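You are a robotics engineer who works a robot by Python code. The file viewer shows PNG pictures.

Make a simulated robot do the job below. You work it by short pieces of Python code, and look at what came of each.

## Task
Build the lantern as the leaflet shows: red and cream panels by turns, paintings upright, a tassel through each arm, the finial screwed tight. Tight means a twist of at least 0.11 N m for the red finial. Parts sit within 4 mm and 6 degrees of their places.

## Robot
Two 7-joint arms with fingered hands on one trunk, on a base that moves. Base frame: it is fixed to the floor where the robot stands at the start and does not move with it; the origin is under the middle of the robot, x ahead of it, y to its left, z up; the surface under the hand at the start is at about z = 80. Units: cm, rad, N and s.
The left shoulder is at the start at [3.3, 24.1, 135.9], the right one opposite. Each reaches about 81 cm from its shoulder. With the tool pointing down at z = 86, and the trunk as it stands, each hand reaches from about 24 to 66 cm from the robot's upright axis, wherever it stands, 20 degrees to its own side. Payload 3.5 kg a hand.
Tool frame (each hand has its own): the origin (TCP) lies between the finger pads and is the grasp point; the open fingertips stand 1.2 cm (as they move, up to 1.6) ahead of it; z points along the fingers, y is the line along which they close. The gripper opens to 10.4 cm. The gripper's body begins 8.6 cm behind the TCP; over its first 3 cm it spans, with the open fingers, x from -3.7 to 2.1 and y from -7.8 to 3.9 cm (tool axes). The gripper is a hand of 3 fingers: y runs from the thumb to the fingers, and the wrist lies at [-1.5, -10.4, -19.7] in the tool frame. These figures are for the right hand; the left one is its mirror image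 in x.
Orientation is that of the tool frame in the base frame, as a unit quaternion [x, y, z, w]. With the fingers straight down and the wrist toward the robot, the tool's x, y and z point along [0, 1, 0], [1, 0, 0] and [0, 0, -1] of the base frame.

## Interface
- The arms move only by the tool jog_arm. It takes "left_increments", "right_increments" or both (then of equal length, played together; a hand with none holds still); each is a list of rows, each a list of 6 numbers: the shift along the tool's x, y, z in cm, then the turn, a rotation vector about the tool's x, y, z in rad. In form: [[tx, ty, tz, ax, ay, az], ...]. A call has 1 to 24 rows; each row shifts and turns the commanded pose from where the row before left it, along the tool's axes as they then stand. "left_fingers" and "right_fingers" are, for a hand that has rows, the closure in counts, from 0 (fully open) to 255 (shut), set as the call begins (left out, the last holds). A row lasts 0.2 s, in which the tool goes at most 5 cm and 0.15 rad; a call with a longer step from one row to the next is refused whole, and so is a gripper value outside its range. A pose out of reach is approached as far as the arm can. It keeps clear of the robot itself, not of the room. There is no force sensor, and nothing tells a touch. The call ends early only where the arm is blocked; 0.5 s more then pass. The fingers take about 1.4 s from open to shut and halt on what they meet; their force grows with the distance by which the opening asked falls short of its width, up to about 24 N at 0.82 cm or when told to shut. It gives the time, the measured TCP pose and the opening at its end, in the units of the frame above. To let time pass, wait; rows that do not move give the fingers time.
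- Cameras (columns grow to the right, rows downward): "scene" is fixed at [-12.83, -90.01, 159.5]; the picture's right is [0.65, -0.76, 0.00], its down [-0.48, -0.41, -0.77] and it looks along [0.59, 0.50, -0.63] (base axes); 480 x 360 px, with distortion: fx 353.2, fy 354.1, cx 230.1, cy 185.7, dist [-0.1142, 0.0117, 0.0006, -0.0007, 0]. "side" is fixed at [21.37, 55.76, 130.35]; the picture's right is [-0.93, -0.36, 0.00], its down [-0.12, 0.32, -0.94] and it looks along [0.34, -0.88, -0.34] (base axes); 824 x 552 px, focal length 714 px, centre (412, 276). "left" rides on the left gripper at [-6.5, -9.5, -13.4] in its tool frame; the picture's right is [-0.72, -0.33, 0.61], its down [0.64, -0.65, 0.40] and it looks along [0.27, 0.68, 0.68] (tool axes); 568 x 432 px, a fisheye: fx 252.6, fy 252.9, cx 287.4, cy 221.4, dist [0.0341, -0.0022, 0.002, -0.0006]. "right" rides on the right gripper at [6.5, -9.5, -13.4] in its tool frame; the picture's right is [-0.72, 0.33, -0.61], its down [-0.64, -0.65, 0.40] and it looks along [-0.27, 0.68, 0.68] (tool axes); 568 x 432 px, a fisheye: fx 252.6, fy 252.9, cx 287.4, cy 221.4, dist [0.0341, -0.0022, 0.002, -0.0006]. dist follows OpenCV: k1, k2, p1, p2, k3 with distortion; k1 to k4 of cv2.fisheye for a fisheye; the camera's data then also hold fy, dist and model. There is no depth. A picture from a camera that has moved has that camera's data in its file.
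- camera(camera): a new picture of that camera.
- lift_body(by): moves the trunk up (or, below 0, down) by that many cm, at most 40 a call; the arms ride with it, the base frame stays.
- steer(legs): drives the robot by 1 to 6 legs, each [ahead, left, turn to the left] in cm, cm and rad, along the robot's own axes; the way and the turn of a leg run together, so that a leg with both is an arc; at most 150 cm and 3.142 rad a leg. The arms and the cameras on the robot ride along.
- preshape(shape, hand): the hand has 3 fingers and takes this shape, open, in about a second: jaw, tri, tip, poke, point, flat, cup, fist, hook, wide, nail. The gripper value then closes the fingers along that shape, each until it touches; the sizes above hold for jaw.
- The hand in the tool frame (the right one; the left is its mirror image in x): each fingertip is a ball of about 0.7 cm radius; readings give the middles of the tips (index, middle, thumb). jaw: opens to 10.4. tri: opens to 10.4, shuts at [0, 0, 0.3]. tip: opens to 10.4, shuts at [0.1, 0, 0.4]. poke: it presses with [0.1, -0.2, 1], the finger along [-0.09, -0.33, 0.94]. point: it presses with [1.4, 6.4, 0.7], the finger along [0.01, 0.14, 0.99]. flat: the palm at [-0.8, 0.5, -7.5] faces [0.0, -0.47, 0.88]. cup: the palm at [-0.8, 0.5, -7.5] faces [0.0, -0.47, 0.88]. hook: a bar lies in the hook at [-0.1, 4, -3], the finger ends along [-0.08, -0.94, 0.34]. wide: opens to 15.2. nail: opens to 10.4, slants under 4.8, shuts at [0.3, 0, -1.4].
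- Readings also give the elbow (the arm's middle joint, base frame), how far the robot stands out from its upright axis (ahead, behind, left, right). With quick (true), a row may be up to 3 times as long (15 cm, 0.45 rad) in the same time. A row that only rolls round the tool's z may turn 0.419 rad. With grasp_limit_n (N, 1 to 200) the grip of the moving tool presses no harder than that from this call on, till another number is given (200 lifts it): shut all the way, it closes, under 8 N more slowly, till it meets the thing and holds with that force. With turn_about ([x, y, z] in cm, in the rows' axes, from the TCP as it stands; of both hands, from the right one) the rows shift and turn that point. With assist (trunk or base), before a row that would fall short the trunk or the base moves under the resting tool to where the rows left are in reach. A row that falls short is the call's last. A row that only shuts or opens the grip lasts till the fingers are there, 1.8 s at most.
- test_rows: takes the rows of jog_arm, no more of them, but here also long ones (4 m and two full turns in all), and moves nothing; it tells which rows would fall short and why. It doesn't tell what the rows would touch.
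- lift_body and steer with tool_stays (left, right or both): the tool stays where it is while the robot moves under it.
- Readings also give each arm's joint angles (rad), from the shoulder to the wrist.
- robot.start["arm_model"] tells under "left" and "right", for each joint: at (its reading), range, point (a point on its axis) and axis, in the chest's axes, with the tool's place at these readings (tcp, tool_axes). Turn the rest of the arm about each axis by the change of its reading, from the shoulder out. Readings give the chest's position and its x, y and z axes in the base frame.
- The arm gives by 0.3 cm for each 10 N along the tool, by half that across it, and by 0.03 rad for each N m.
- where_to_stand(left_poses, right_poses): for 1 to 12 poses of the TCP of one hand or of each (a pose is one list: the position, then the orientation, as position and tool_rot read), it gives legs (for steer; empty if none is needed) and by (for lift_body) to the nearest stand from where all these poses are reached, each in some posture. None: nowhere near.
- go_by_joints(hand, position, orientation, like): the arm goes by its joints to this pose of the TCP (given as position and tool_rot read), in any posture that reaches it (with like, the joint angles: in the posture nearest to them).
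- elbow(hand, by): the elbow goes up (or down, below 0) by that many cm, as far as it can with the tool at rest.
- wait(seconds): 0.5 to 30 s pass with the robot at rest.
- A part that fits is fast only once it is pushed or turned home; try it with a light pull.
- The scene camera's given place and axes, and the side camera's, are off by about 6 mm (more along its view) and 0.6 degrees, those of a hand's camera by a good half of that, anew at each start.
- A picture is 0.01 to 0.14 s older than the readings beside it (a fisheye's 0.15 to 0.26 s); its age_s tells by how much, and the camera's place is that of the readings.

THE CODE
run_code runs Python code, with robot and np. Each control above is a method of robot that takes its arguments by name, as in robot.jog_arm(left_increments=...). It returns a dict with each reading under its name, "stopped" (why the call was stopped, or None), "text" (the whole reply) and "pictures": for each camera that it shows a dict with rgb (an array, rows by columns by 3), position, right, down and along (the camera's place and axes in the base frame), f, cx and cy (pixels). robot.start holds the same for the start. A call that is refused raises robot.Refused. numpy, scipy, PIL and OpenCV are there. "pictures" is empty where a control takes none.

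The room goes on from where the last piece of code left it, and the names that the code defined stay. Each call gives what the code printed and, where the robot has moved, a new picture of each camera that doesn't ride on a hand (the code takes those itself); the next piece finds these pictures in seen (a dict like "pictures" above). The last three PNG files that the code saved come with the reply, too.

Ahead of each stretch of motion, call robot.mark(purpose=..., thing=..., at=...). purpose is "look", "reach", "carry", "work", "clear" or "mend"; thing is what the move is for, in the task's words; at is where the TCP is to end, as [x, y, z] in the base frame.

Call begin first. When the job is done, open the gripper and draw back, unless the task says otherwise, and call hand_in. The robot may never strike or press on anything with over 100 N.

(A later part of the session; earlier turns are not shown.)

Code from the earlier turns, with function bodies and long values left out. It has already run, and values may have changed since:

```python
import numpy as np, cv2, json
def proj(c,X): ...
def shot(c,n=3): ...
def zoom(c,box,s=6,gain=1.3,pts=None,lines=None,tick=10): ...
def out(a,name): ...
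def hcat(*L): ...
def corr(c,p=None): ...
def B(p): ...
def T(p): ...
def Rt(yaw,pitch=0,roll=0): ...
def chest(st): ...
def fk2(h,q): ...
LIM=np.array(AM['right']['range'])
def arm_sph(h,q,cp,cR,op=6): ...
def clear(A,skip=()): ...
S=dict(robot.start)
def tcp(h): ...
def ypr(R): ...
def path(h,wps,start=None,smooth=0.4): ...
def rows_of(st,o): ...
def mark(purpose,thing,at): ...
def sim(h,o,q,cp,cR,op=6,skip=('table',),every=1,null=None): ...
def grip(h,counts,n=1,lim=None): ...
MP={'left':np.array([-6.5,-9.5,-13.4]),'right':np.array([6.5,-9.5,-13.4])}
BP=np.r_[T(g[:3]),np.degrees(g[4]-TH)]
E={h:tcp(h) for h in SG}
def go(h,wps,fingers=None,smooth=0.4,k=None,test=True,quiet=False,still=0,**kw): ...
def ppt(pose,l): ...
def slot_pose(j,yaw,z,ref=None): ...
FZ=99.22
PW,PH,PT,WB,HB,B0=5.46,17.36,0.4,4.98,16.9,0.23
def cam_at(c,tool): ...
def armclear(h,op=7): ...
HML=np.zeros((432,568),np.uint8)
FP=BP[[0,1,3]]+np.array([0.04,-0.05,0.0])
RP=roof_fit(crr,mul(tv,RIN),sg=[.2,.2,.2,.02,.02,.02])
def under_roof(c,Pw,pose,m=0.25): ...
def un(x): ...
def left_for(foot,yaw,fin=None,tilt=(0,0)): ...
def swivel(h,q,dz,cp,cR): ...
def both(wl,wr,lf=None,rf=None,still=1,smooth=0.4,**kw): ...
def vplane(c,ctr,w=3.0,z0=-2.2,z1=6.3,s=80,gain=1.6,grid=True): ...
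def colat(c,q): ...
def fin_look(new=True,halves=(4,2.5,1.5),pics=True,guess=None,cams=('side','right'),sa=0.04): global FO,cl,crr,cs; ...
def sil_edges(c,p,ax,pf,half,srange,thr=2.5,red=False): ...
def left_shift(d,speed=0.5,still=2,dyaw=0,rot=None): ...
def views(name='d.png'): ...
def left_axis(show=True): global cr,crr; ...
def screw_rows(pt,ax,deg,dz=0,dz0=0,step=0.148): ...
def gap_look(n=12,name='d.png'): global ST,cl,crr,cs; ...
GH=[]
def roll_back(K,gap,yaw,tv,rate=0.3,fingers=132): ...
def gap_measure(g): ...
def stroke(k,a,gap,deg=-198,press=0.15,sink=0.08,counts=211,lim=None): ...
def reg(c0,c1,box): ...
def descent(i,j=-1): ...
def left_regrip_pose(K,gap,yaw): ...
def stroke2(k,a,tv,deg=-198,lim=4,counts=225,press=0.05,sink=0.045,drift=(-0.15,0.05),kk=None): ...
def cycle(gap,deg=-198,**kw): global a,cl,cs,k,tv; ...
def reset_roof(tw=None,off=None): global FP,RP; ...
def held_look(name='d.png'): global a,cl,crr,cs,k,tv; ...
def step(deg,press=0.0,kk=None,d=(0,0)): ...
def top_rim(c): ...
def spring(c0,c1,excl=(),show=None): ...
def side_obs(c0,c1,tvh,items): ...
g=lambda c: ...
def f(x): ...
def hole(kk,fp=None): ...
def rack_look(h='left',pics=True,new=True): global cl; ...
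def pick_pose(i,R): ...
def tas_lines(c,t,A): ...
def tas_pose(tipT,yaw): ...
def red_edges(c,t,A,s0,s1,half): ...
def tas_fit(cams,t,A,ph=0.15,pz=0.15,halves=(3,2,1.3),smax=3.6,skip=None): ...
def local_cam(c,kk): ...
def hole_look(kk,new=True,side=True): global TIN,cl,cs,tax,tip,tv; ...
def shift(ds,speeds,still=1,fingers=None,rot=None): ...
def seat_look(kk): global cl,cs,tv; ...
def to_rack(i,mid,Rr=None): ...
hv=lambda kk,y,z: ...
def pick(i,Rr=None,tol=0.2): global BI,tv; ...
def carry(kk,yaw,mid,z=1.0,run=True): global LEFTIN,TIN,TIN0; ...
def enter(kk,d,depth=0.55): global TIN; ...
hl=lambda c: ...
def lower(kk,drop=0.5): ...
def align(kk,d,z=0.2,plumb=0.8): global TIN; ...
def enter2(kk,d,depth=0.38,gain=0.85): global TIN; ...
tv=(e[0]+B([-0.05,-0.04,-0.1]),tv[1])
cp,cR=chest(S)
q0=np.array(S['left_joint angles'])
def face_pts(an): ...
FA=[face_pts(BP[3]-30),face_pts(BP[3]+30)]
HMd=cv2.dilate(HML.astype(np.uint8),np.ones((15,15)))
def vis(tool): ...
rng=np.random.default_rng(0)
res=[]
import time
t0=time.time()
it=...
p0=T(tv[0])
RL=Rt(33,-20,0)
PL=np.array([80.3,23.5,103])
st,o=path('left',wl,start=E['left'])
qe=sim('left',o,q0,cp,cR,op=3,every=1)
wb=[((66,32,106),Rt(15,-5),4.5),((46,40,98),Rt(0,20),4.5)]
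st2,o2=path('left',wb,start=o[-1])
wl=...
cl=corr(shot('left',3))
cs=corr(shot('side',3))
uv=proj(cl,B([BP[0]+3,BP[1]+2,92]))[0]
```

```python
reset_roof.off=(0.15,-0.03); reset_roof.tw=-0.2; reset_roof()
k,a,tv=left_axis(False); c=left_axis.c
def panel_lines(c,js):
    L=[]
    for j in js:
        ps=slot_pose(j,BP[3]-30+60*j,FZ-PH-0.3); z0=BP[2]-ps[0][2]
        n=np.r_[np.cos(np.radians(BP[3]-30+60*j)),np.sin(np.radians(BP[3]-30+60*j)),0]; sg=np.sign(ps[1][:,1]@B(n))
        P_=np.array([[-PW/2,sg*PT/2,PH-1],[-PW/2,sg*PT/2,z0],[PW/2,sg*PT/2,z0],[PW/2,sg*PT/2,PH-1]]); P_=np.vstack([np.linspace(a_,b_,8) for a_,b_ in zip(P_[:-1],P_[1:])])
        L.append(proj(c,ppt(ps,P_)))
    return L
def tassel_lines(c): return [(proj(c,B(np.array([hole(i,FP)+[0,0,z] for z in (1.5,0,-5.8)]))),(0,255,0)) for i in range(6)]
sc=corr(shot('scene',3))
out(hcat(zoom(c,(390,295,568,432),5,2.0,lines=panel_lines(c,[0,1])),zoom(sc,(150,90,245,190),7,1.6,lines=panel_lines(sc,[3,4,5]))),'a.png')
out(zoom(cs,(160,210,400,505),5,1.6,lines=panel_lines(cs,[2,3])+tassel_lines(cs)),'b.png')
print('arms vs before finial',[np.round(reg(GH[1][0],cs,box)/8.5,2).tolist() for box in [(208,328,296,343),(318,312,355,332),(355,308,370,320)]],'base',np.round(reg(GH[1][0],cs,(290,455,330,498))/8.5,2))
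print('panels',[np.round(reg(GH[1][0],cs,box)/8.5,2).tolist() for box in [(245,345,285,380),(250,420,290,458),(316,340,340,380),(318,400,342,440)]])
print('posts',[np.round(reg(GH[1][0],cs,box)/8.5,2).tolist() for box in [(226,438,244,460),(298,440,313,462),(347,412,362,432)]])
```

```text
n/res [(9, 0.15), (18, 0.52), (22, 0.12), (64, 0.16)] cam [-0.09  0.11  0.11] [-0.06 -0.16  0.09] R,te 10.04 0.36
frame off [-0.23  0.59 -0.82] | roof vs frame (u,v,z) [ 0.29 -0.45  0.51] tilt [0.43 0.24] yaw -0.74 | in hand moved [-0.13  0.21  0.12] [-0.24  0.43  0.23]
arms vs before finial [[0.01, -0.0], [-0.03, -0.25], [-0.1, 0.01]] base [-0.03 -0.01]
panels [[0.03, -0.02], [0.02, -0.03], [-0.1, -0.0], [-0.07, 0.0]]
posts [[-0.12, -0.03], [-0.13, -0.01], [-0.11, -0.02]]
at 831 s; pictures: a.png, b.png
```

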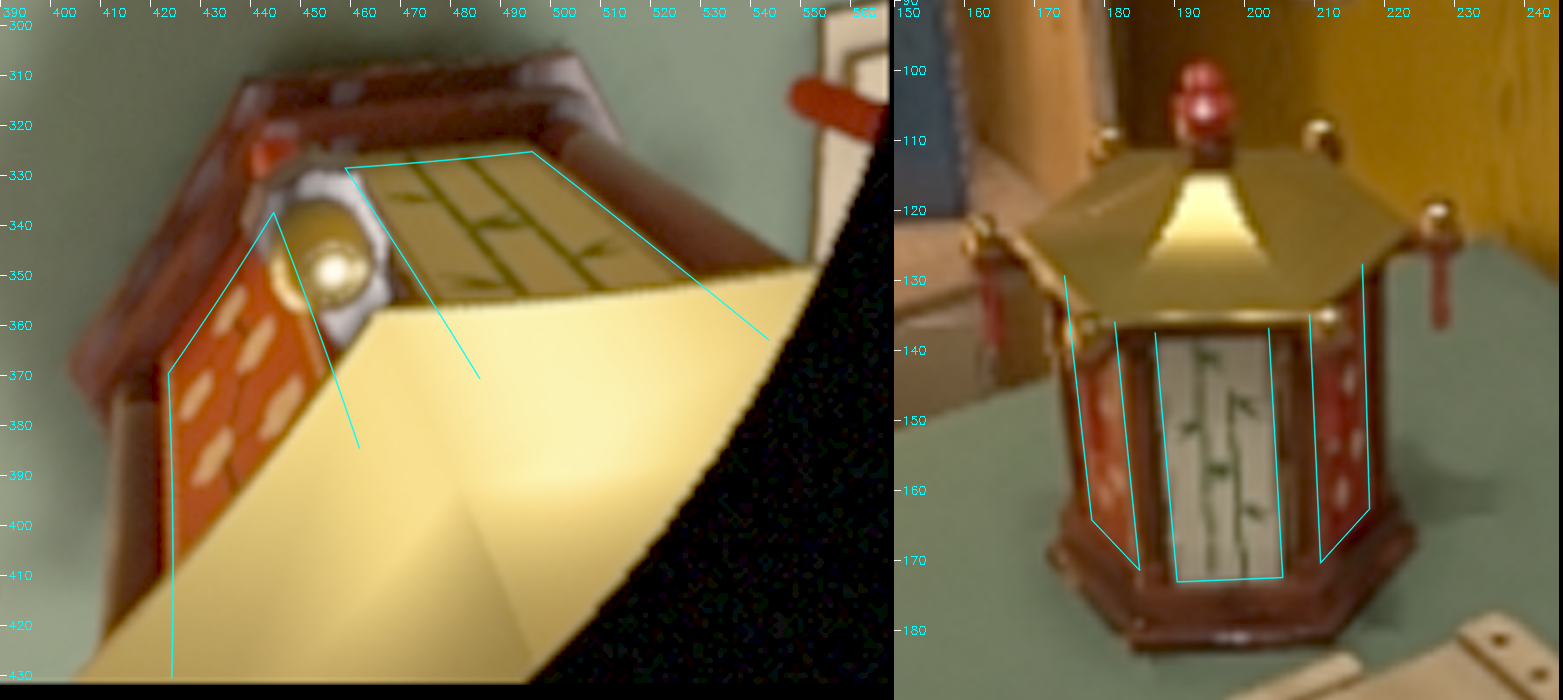

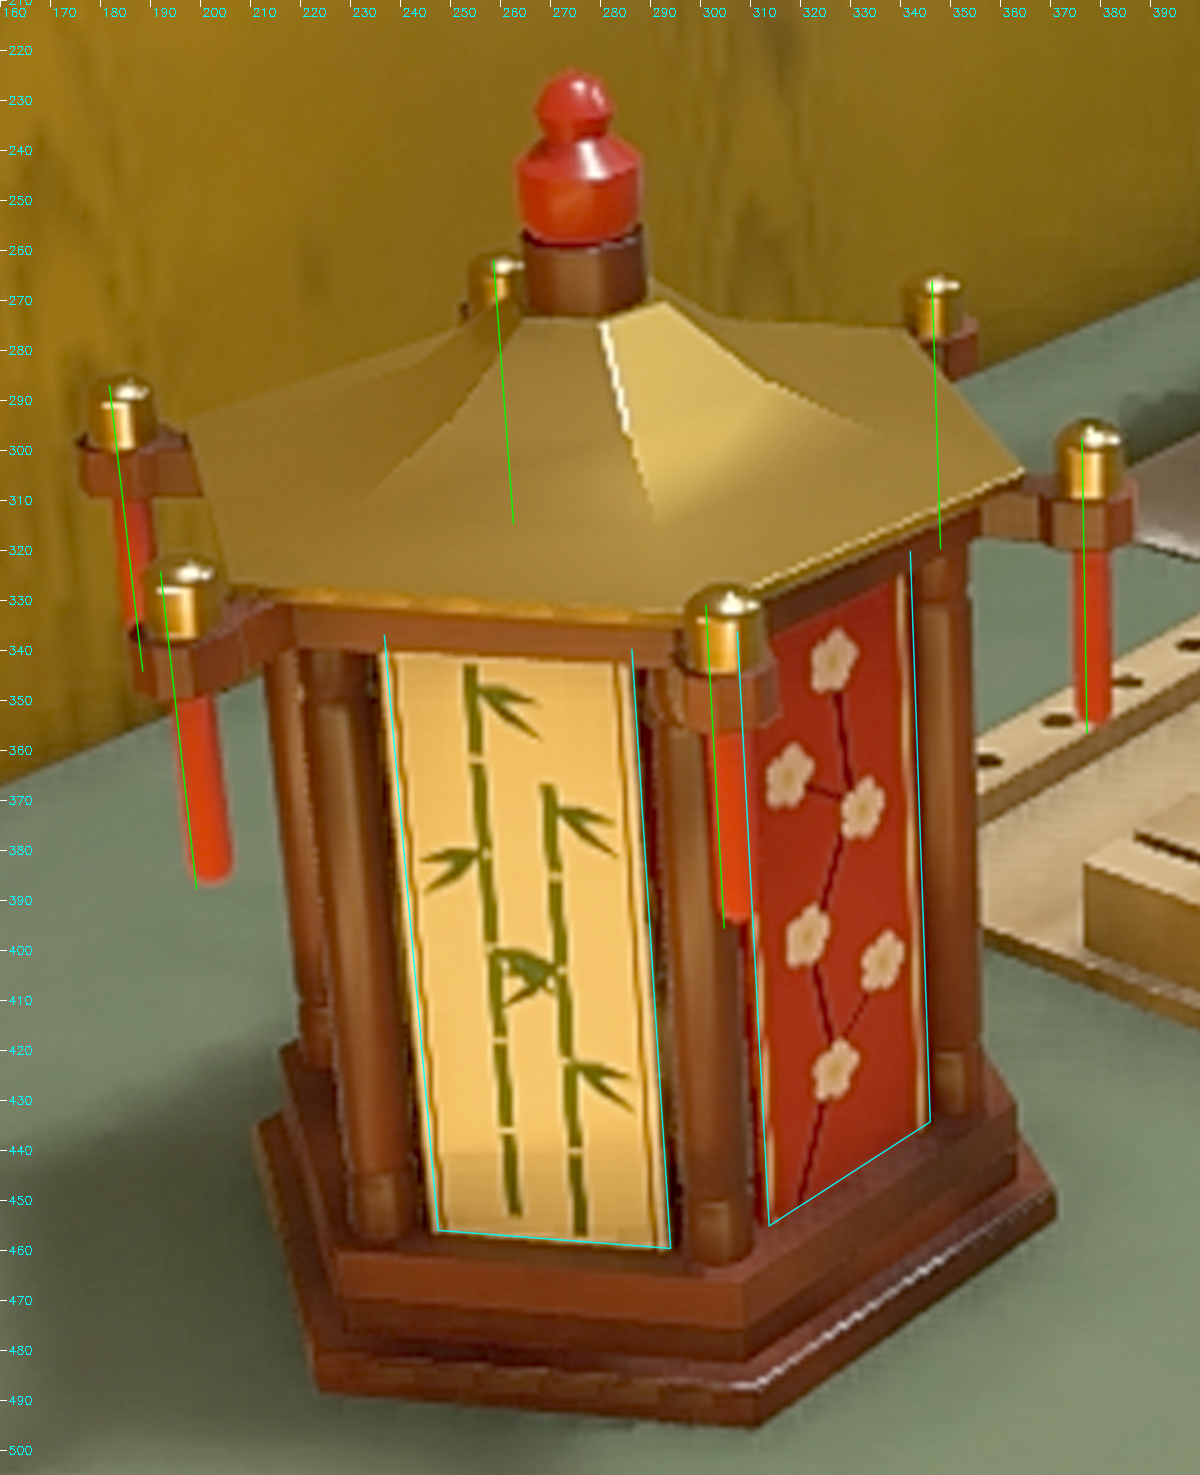

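```python
reset_roof(); E['left']=tcp('left'); E['right']=tcp('right'); cp,cR=chest(S)
wl=[((72,30,107),Rt(25,-10),4.0),((60,36,108),Rt(15,5),4.0)]
st,o=path('left',wl,start=E['left']); sim('left',o,np.array(S['left_joint angles']),cp,cR,op=10.4,every=2)
mark('clear','lantern',[60,36,108])
pr=T(E['right'][0]); both(wl,[(pr,E['right'][1],1)],lf=0,rf=0,still=1,grasp_limit_n=200)
cs=corr(shot('side',3)); sc=corr(shot('scene',3)); print(armclear('left',10.4)); print(armclear('right',10.4))
out(hcat(zoom(cs,(160,210,400,505),3,1.5),zoom(sc,(150,90,245,190),8,1.5)),'a.png')
print('frame/roof vs before the tassels',[np.round(reg(GH[1][0],cs,box)/8.5,2).tolist() for box in [(215,328,292,343),(355,308,370,320),(264,260,290,274)]],'base',np.round(reg(GH[1][0],cs,(290,455,330,498))/8.5,2))
```

```text
0 [ 79.65  24.41 103.7 ] e0.00 [ 1.19  0.92 -1.16  0.95  1.05 -1.32  1.06] elb z 128.9 arms (8.8, 12)
2 [ 75.17  27.68 105.63] e0.01 [ 1.09  1.2  -1.16  1.41  1.03 -1.31  1.2 ] elb z 130.5 arms (10.0, 12)
4 [ 69.27  31.35 107.2 ] e0.01 [ 0.98  1.51 -1.18  1.82  0.95 -1.18  1.34] elb z 134.3 arms (11.7, 12)
6 [ 62.94  34.53 107.76] e0.01 [ 0.88  1.81 -1.29  2.15  0.7  -0.97  1.55] elb z 139.6 arms (15.6, 12)
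8 [ 60.  36. 108.] e0.00 [ 0.87  1.93 -1.4   2.27  0.51 -0.88  1.68] elb z 141.9 shelf (15.6, 8)
left t=833.3 T [ 59.79  35.99 107.6 ] ypr [14.81  5.02  0.17] w 10.38 q [ 0.96  1.93 -1.48  2.28  0.51 -0.9   1.65] elb [ 30.    50.41 140.7 ]
right t=833.3 T [ 32.57 -43.82  99.84] ypr [-14.92  34.81  -0.54] w 10.14 q [-0.42  0.87 -0.15  2.1  -0.41 -0.33  1.16] elb [-14.01 -39.59 117.28]
{'leaf': (64.0, 13), 'wall': (28.9, 6), 'table': (26.9, 12), 'shelf': (15.8, 8), 'tassels': (45.4, 13), 'lantern': (19.1, 12), 'arms': (17.9, 12)}
{'leaf': (33.3, 7), 'wall': (58.2, 7), 'table': (17.0, 12), 'shelf': (75.6, 21), 'tassels': (22.7, 7), 'lantern': (47.1, 7), 'arms': (45.9, 7)}
frame/roof vs before the tassels [[0.03, -0.0], [-0.1, 0.01], [-0.13, -0.1]] base [-0.02 -0.01]
at 833 s; pictures: scene, side, a.png
```

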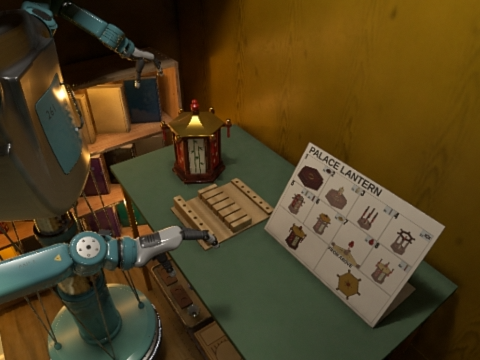

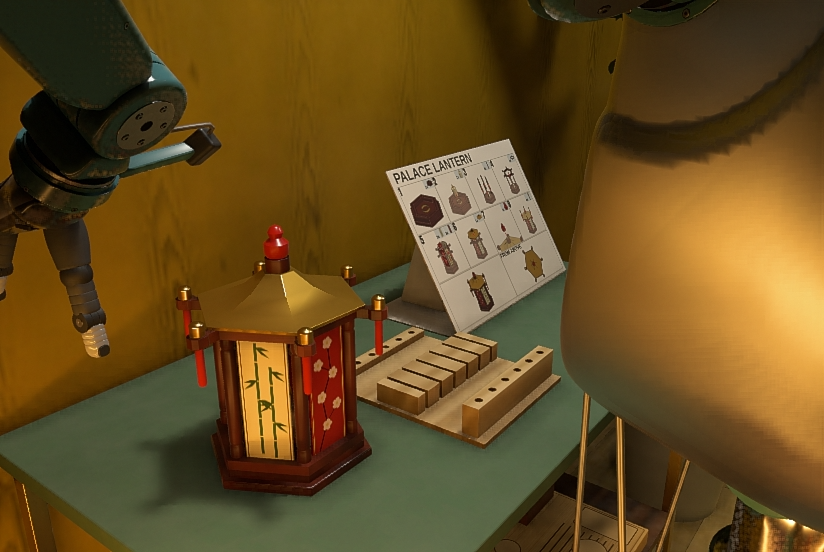

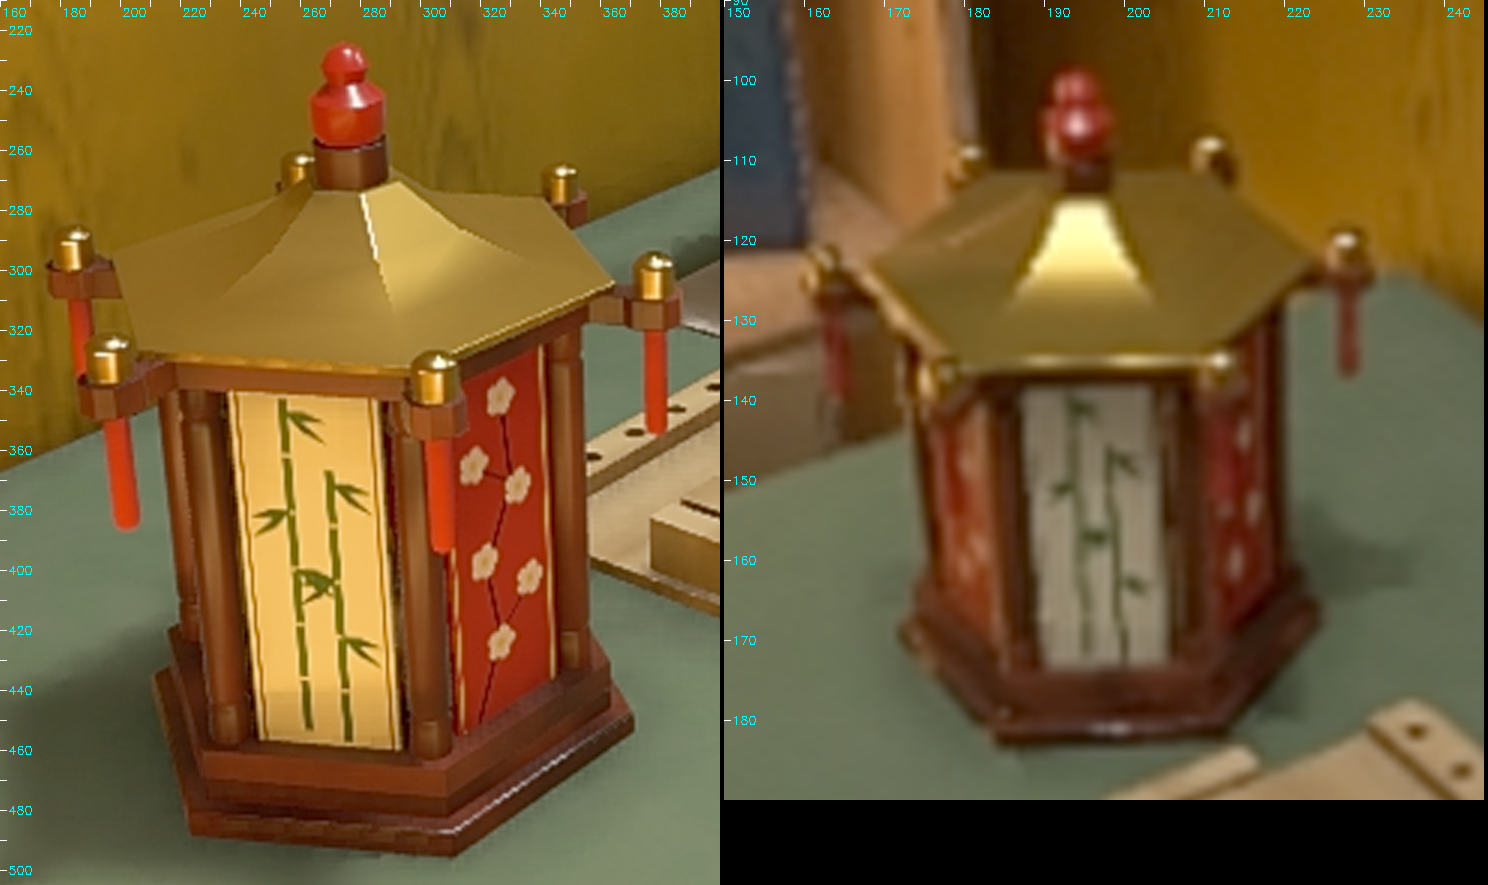

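Request:
hand_in()

```text
Handed in.
```

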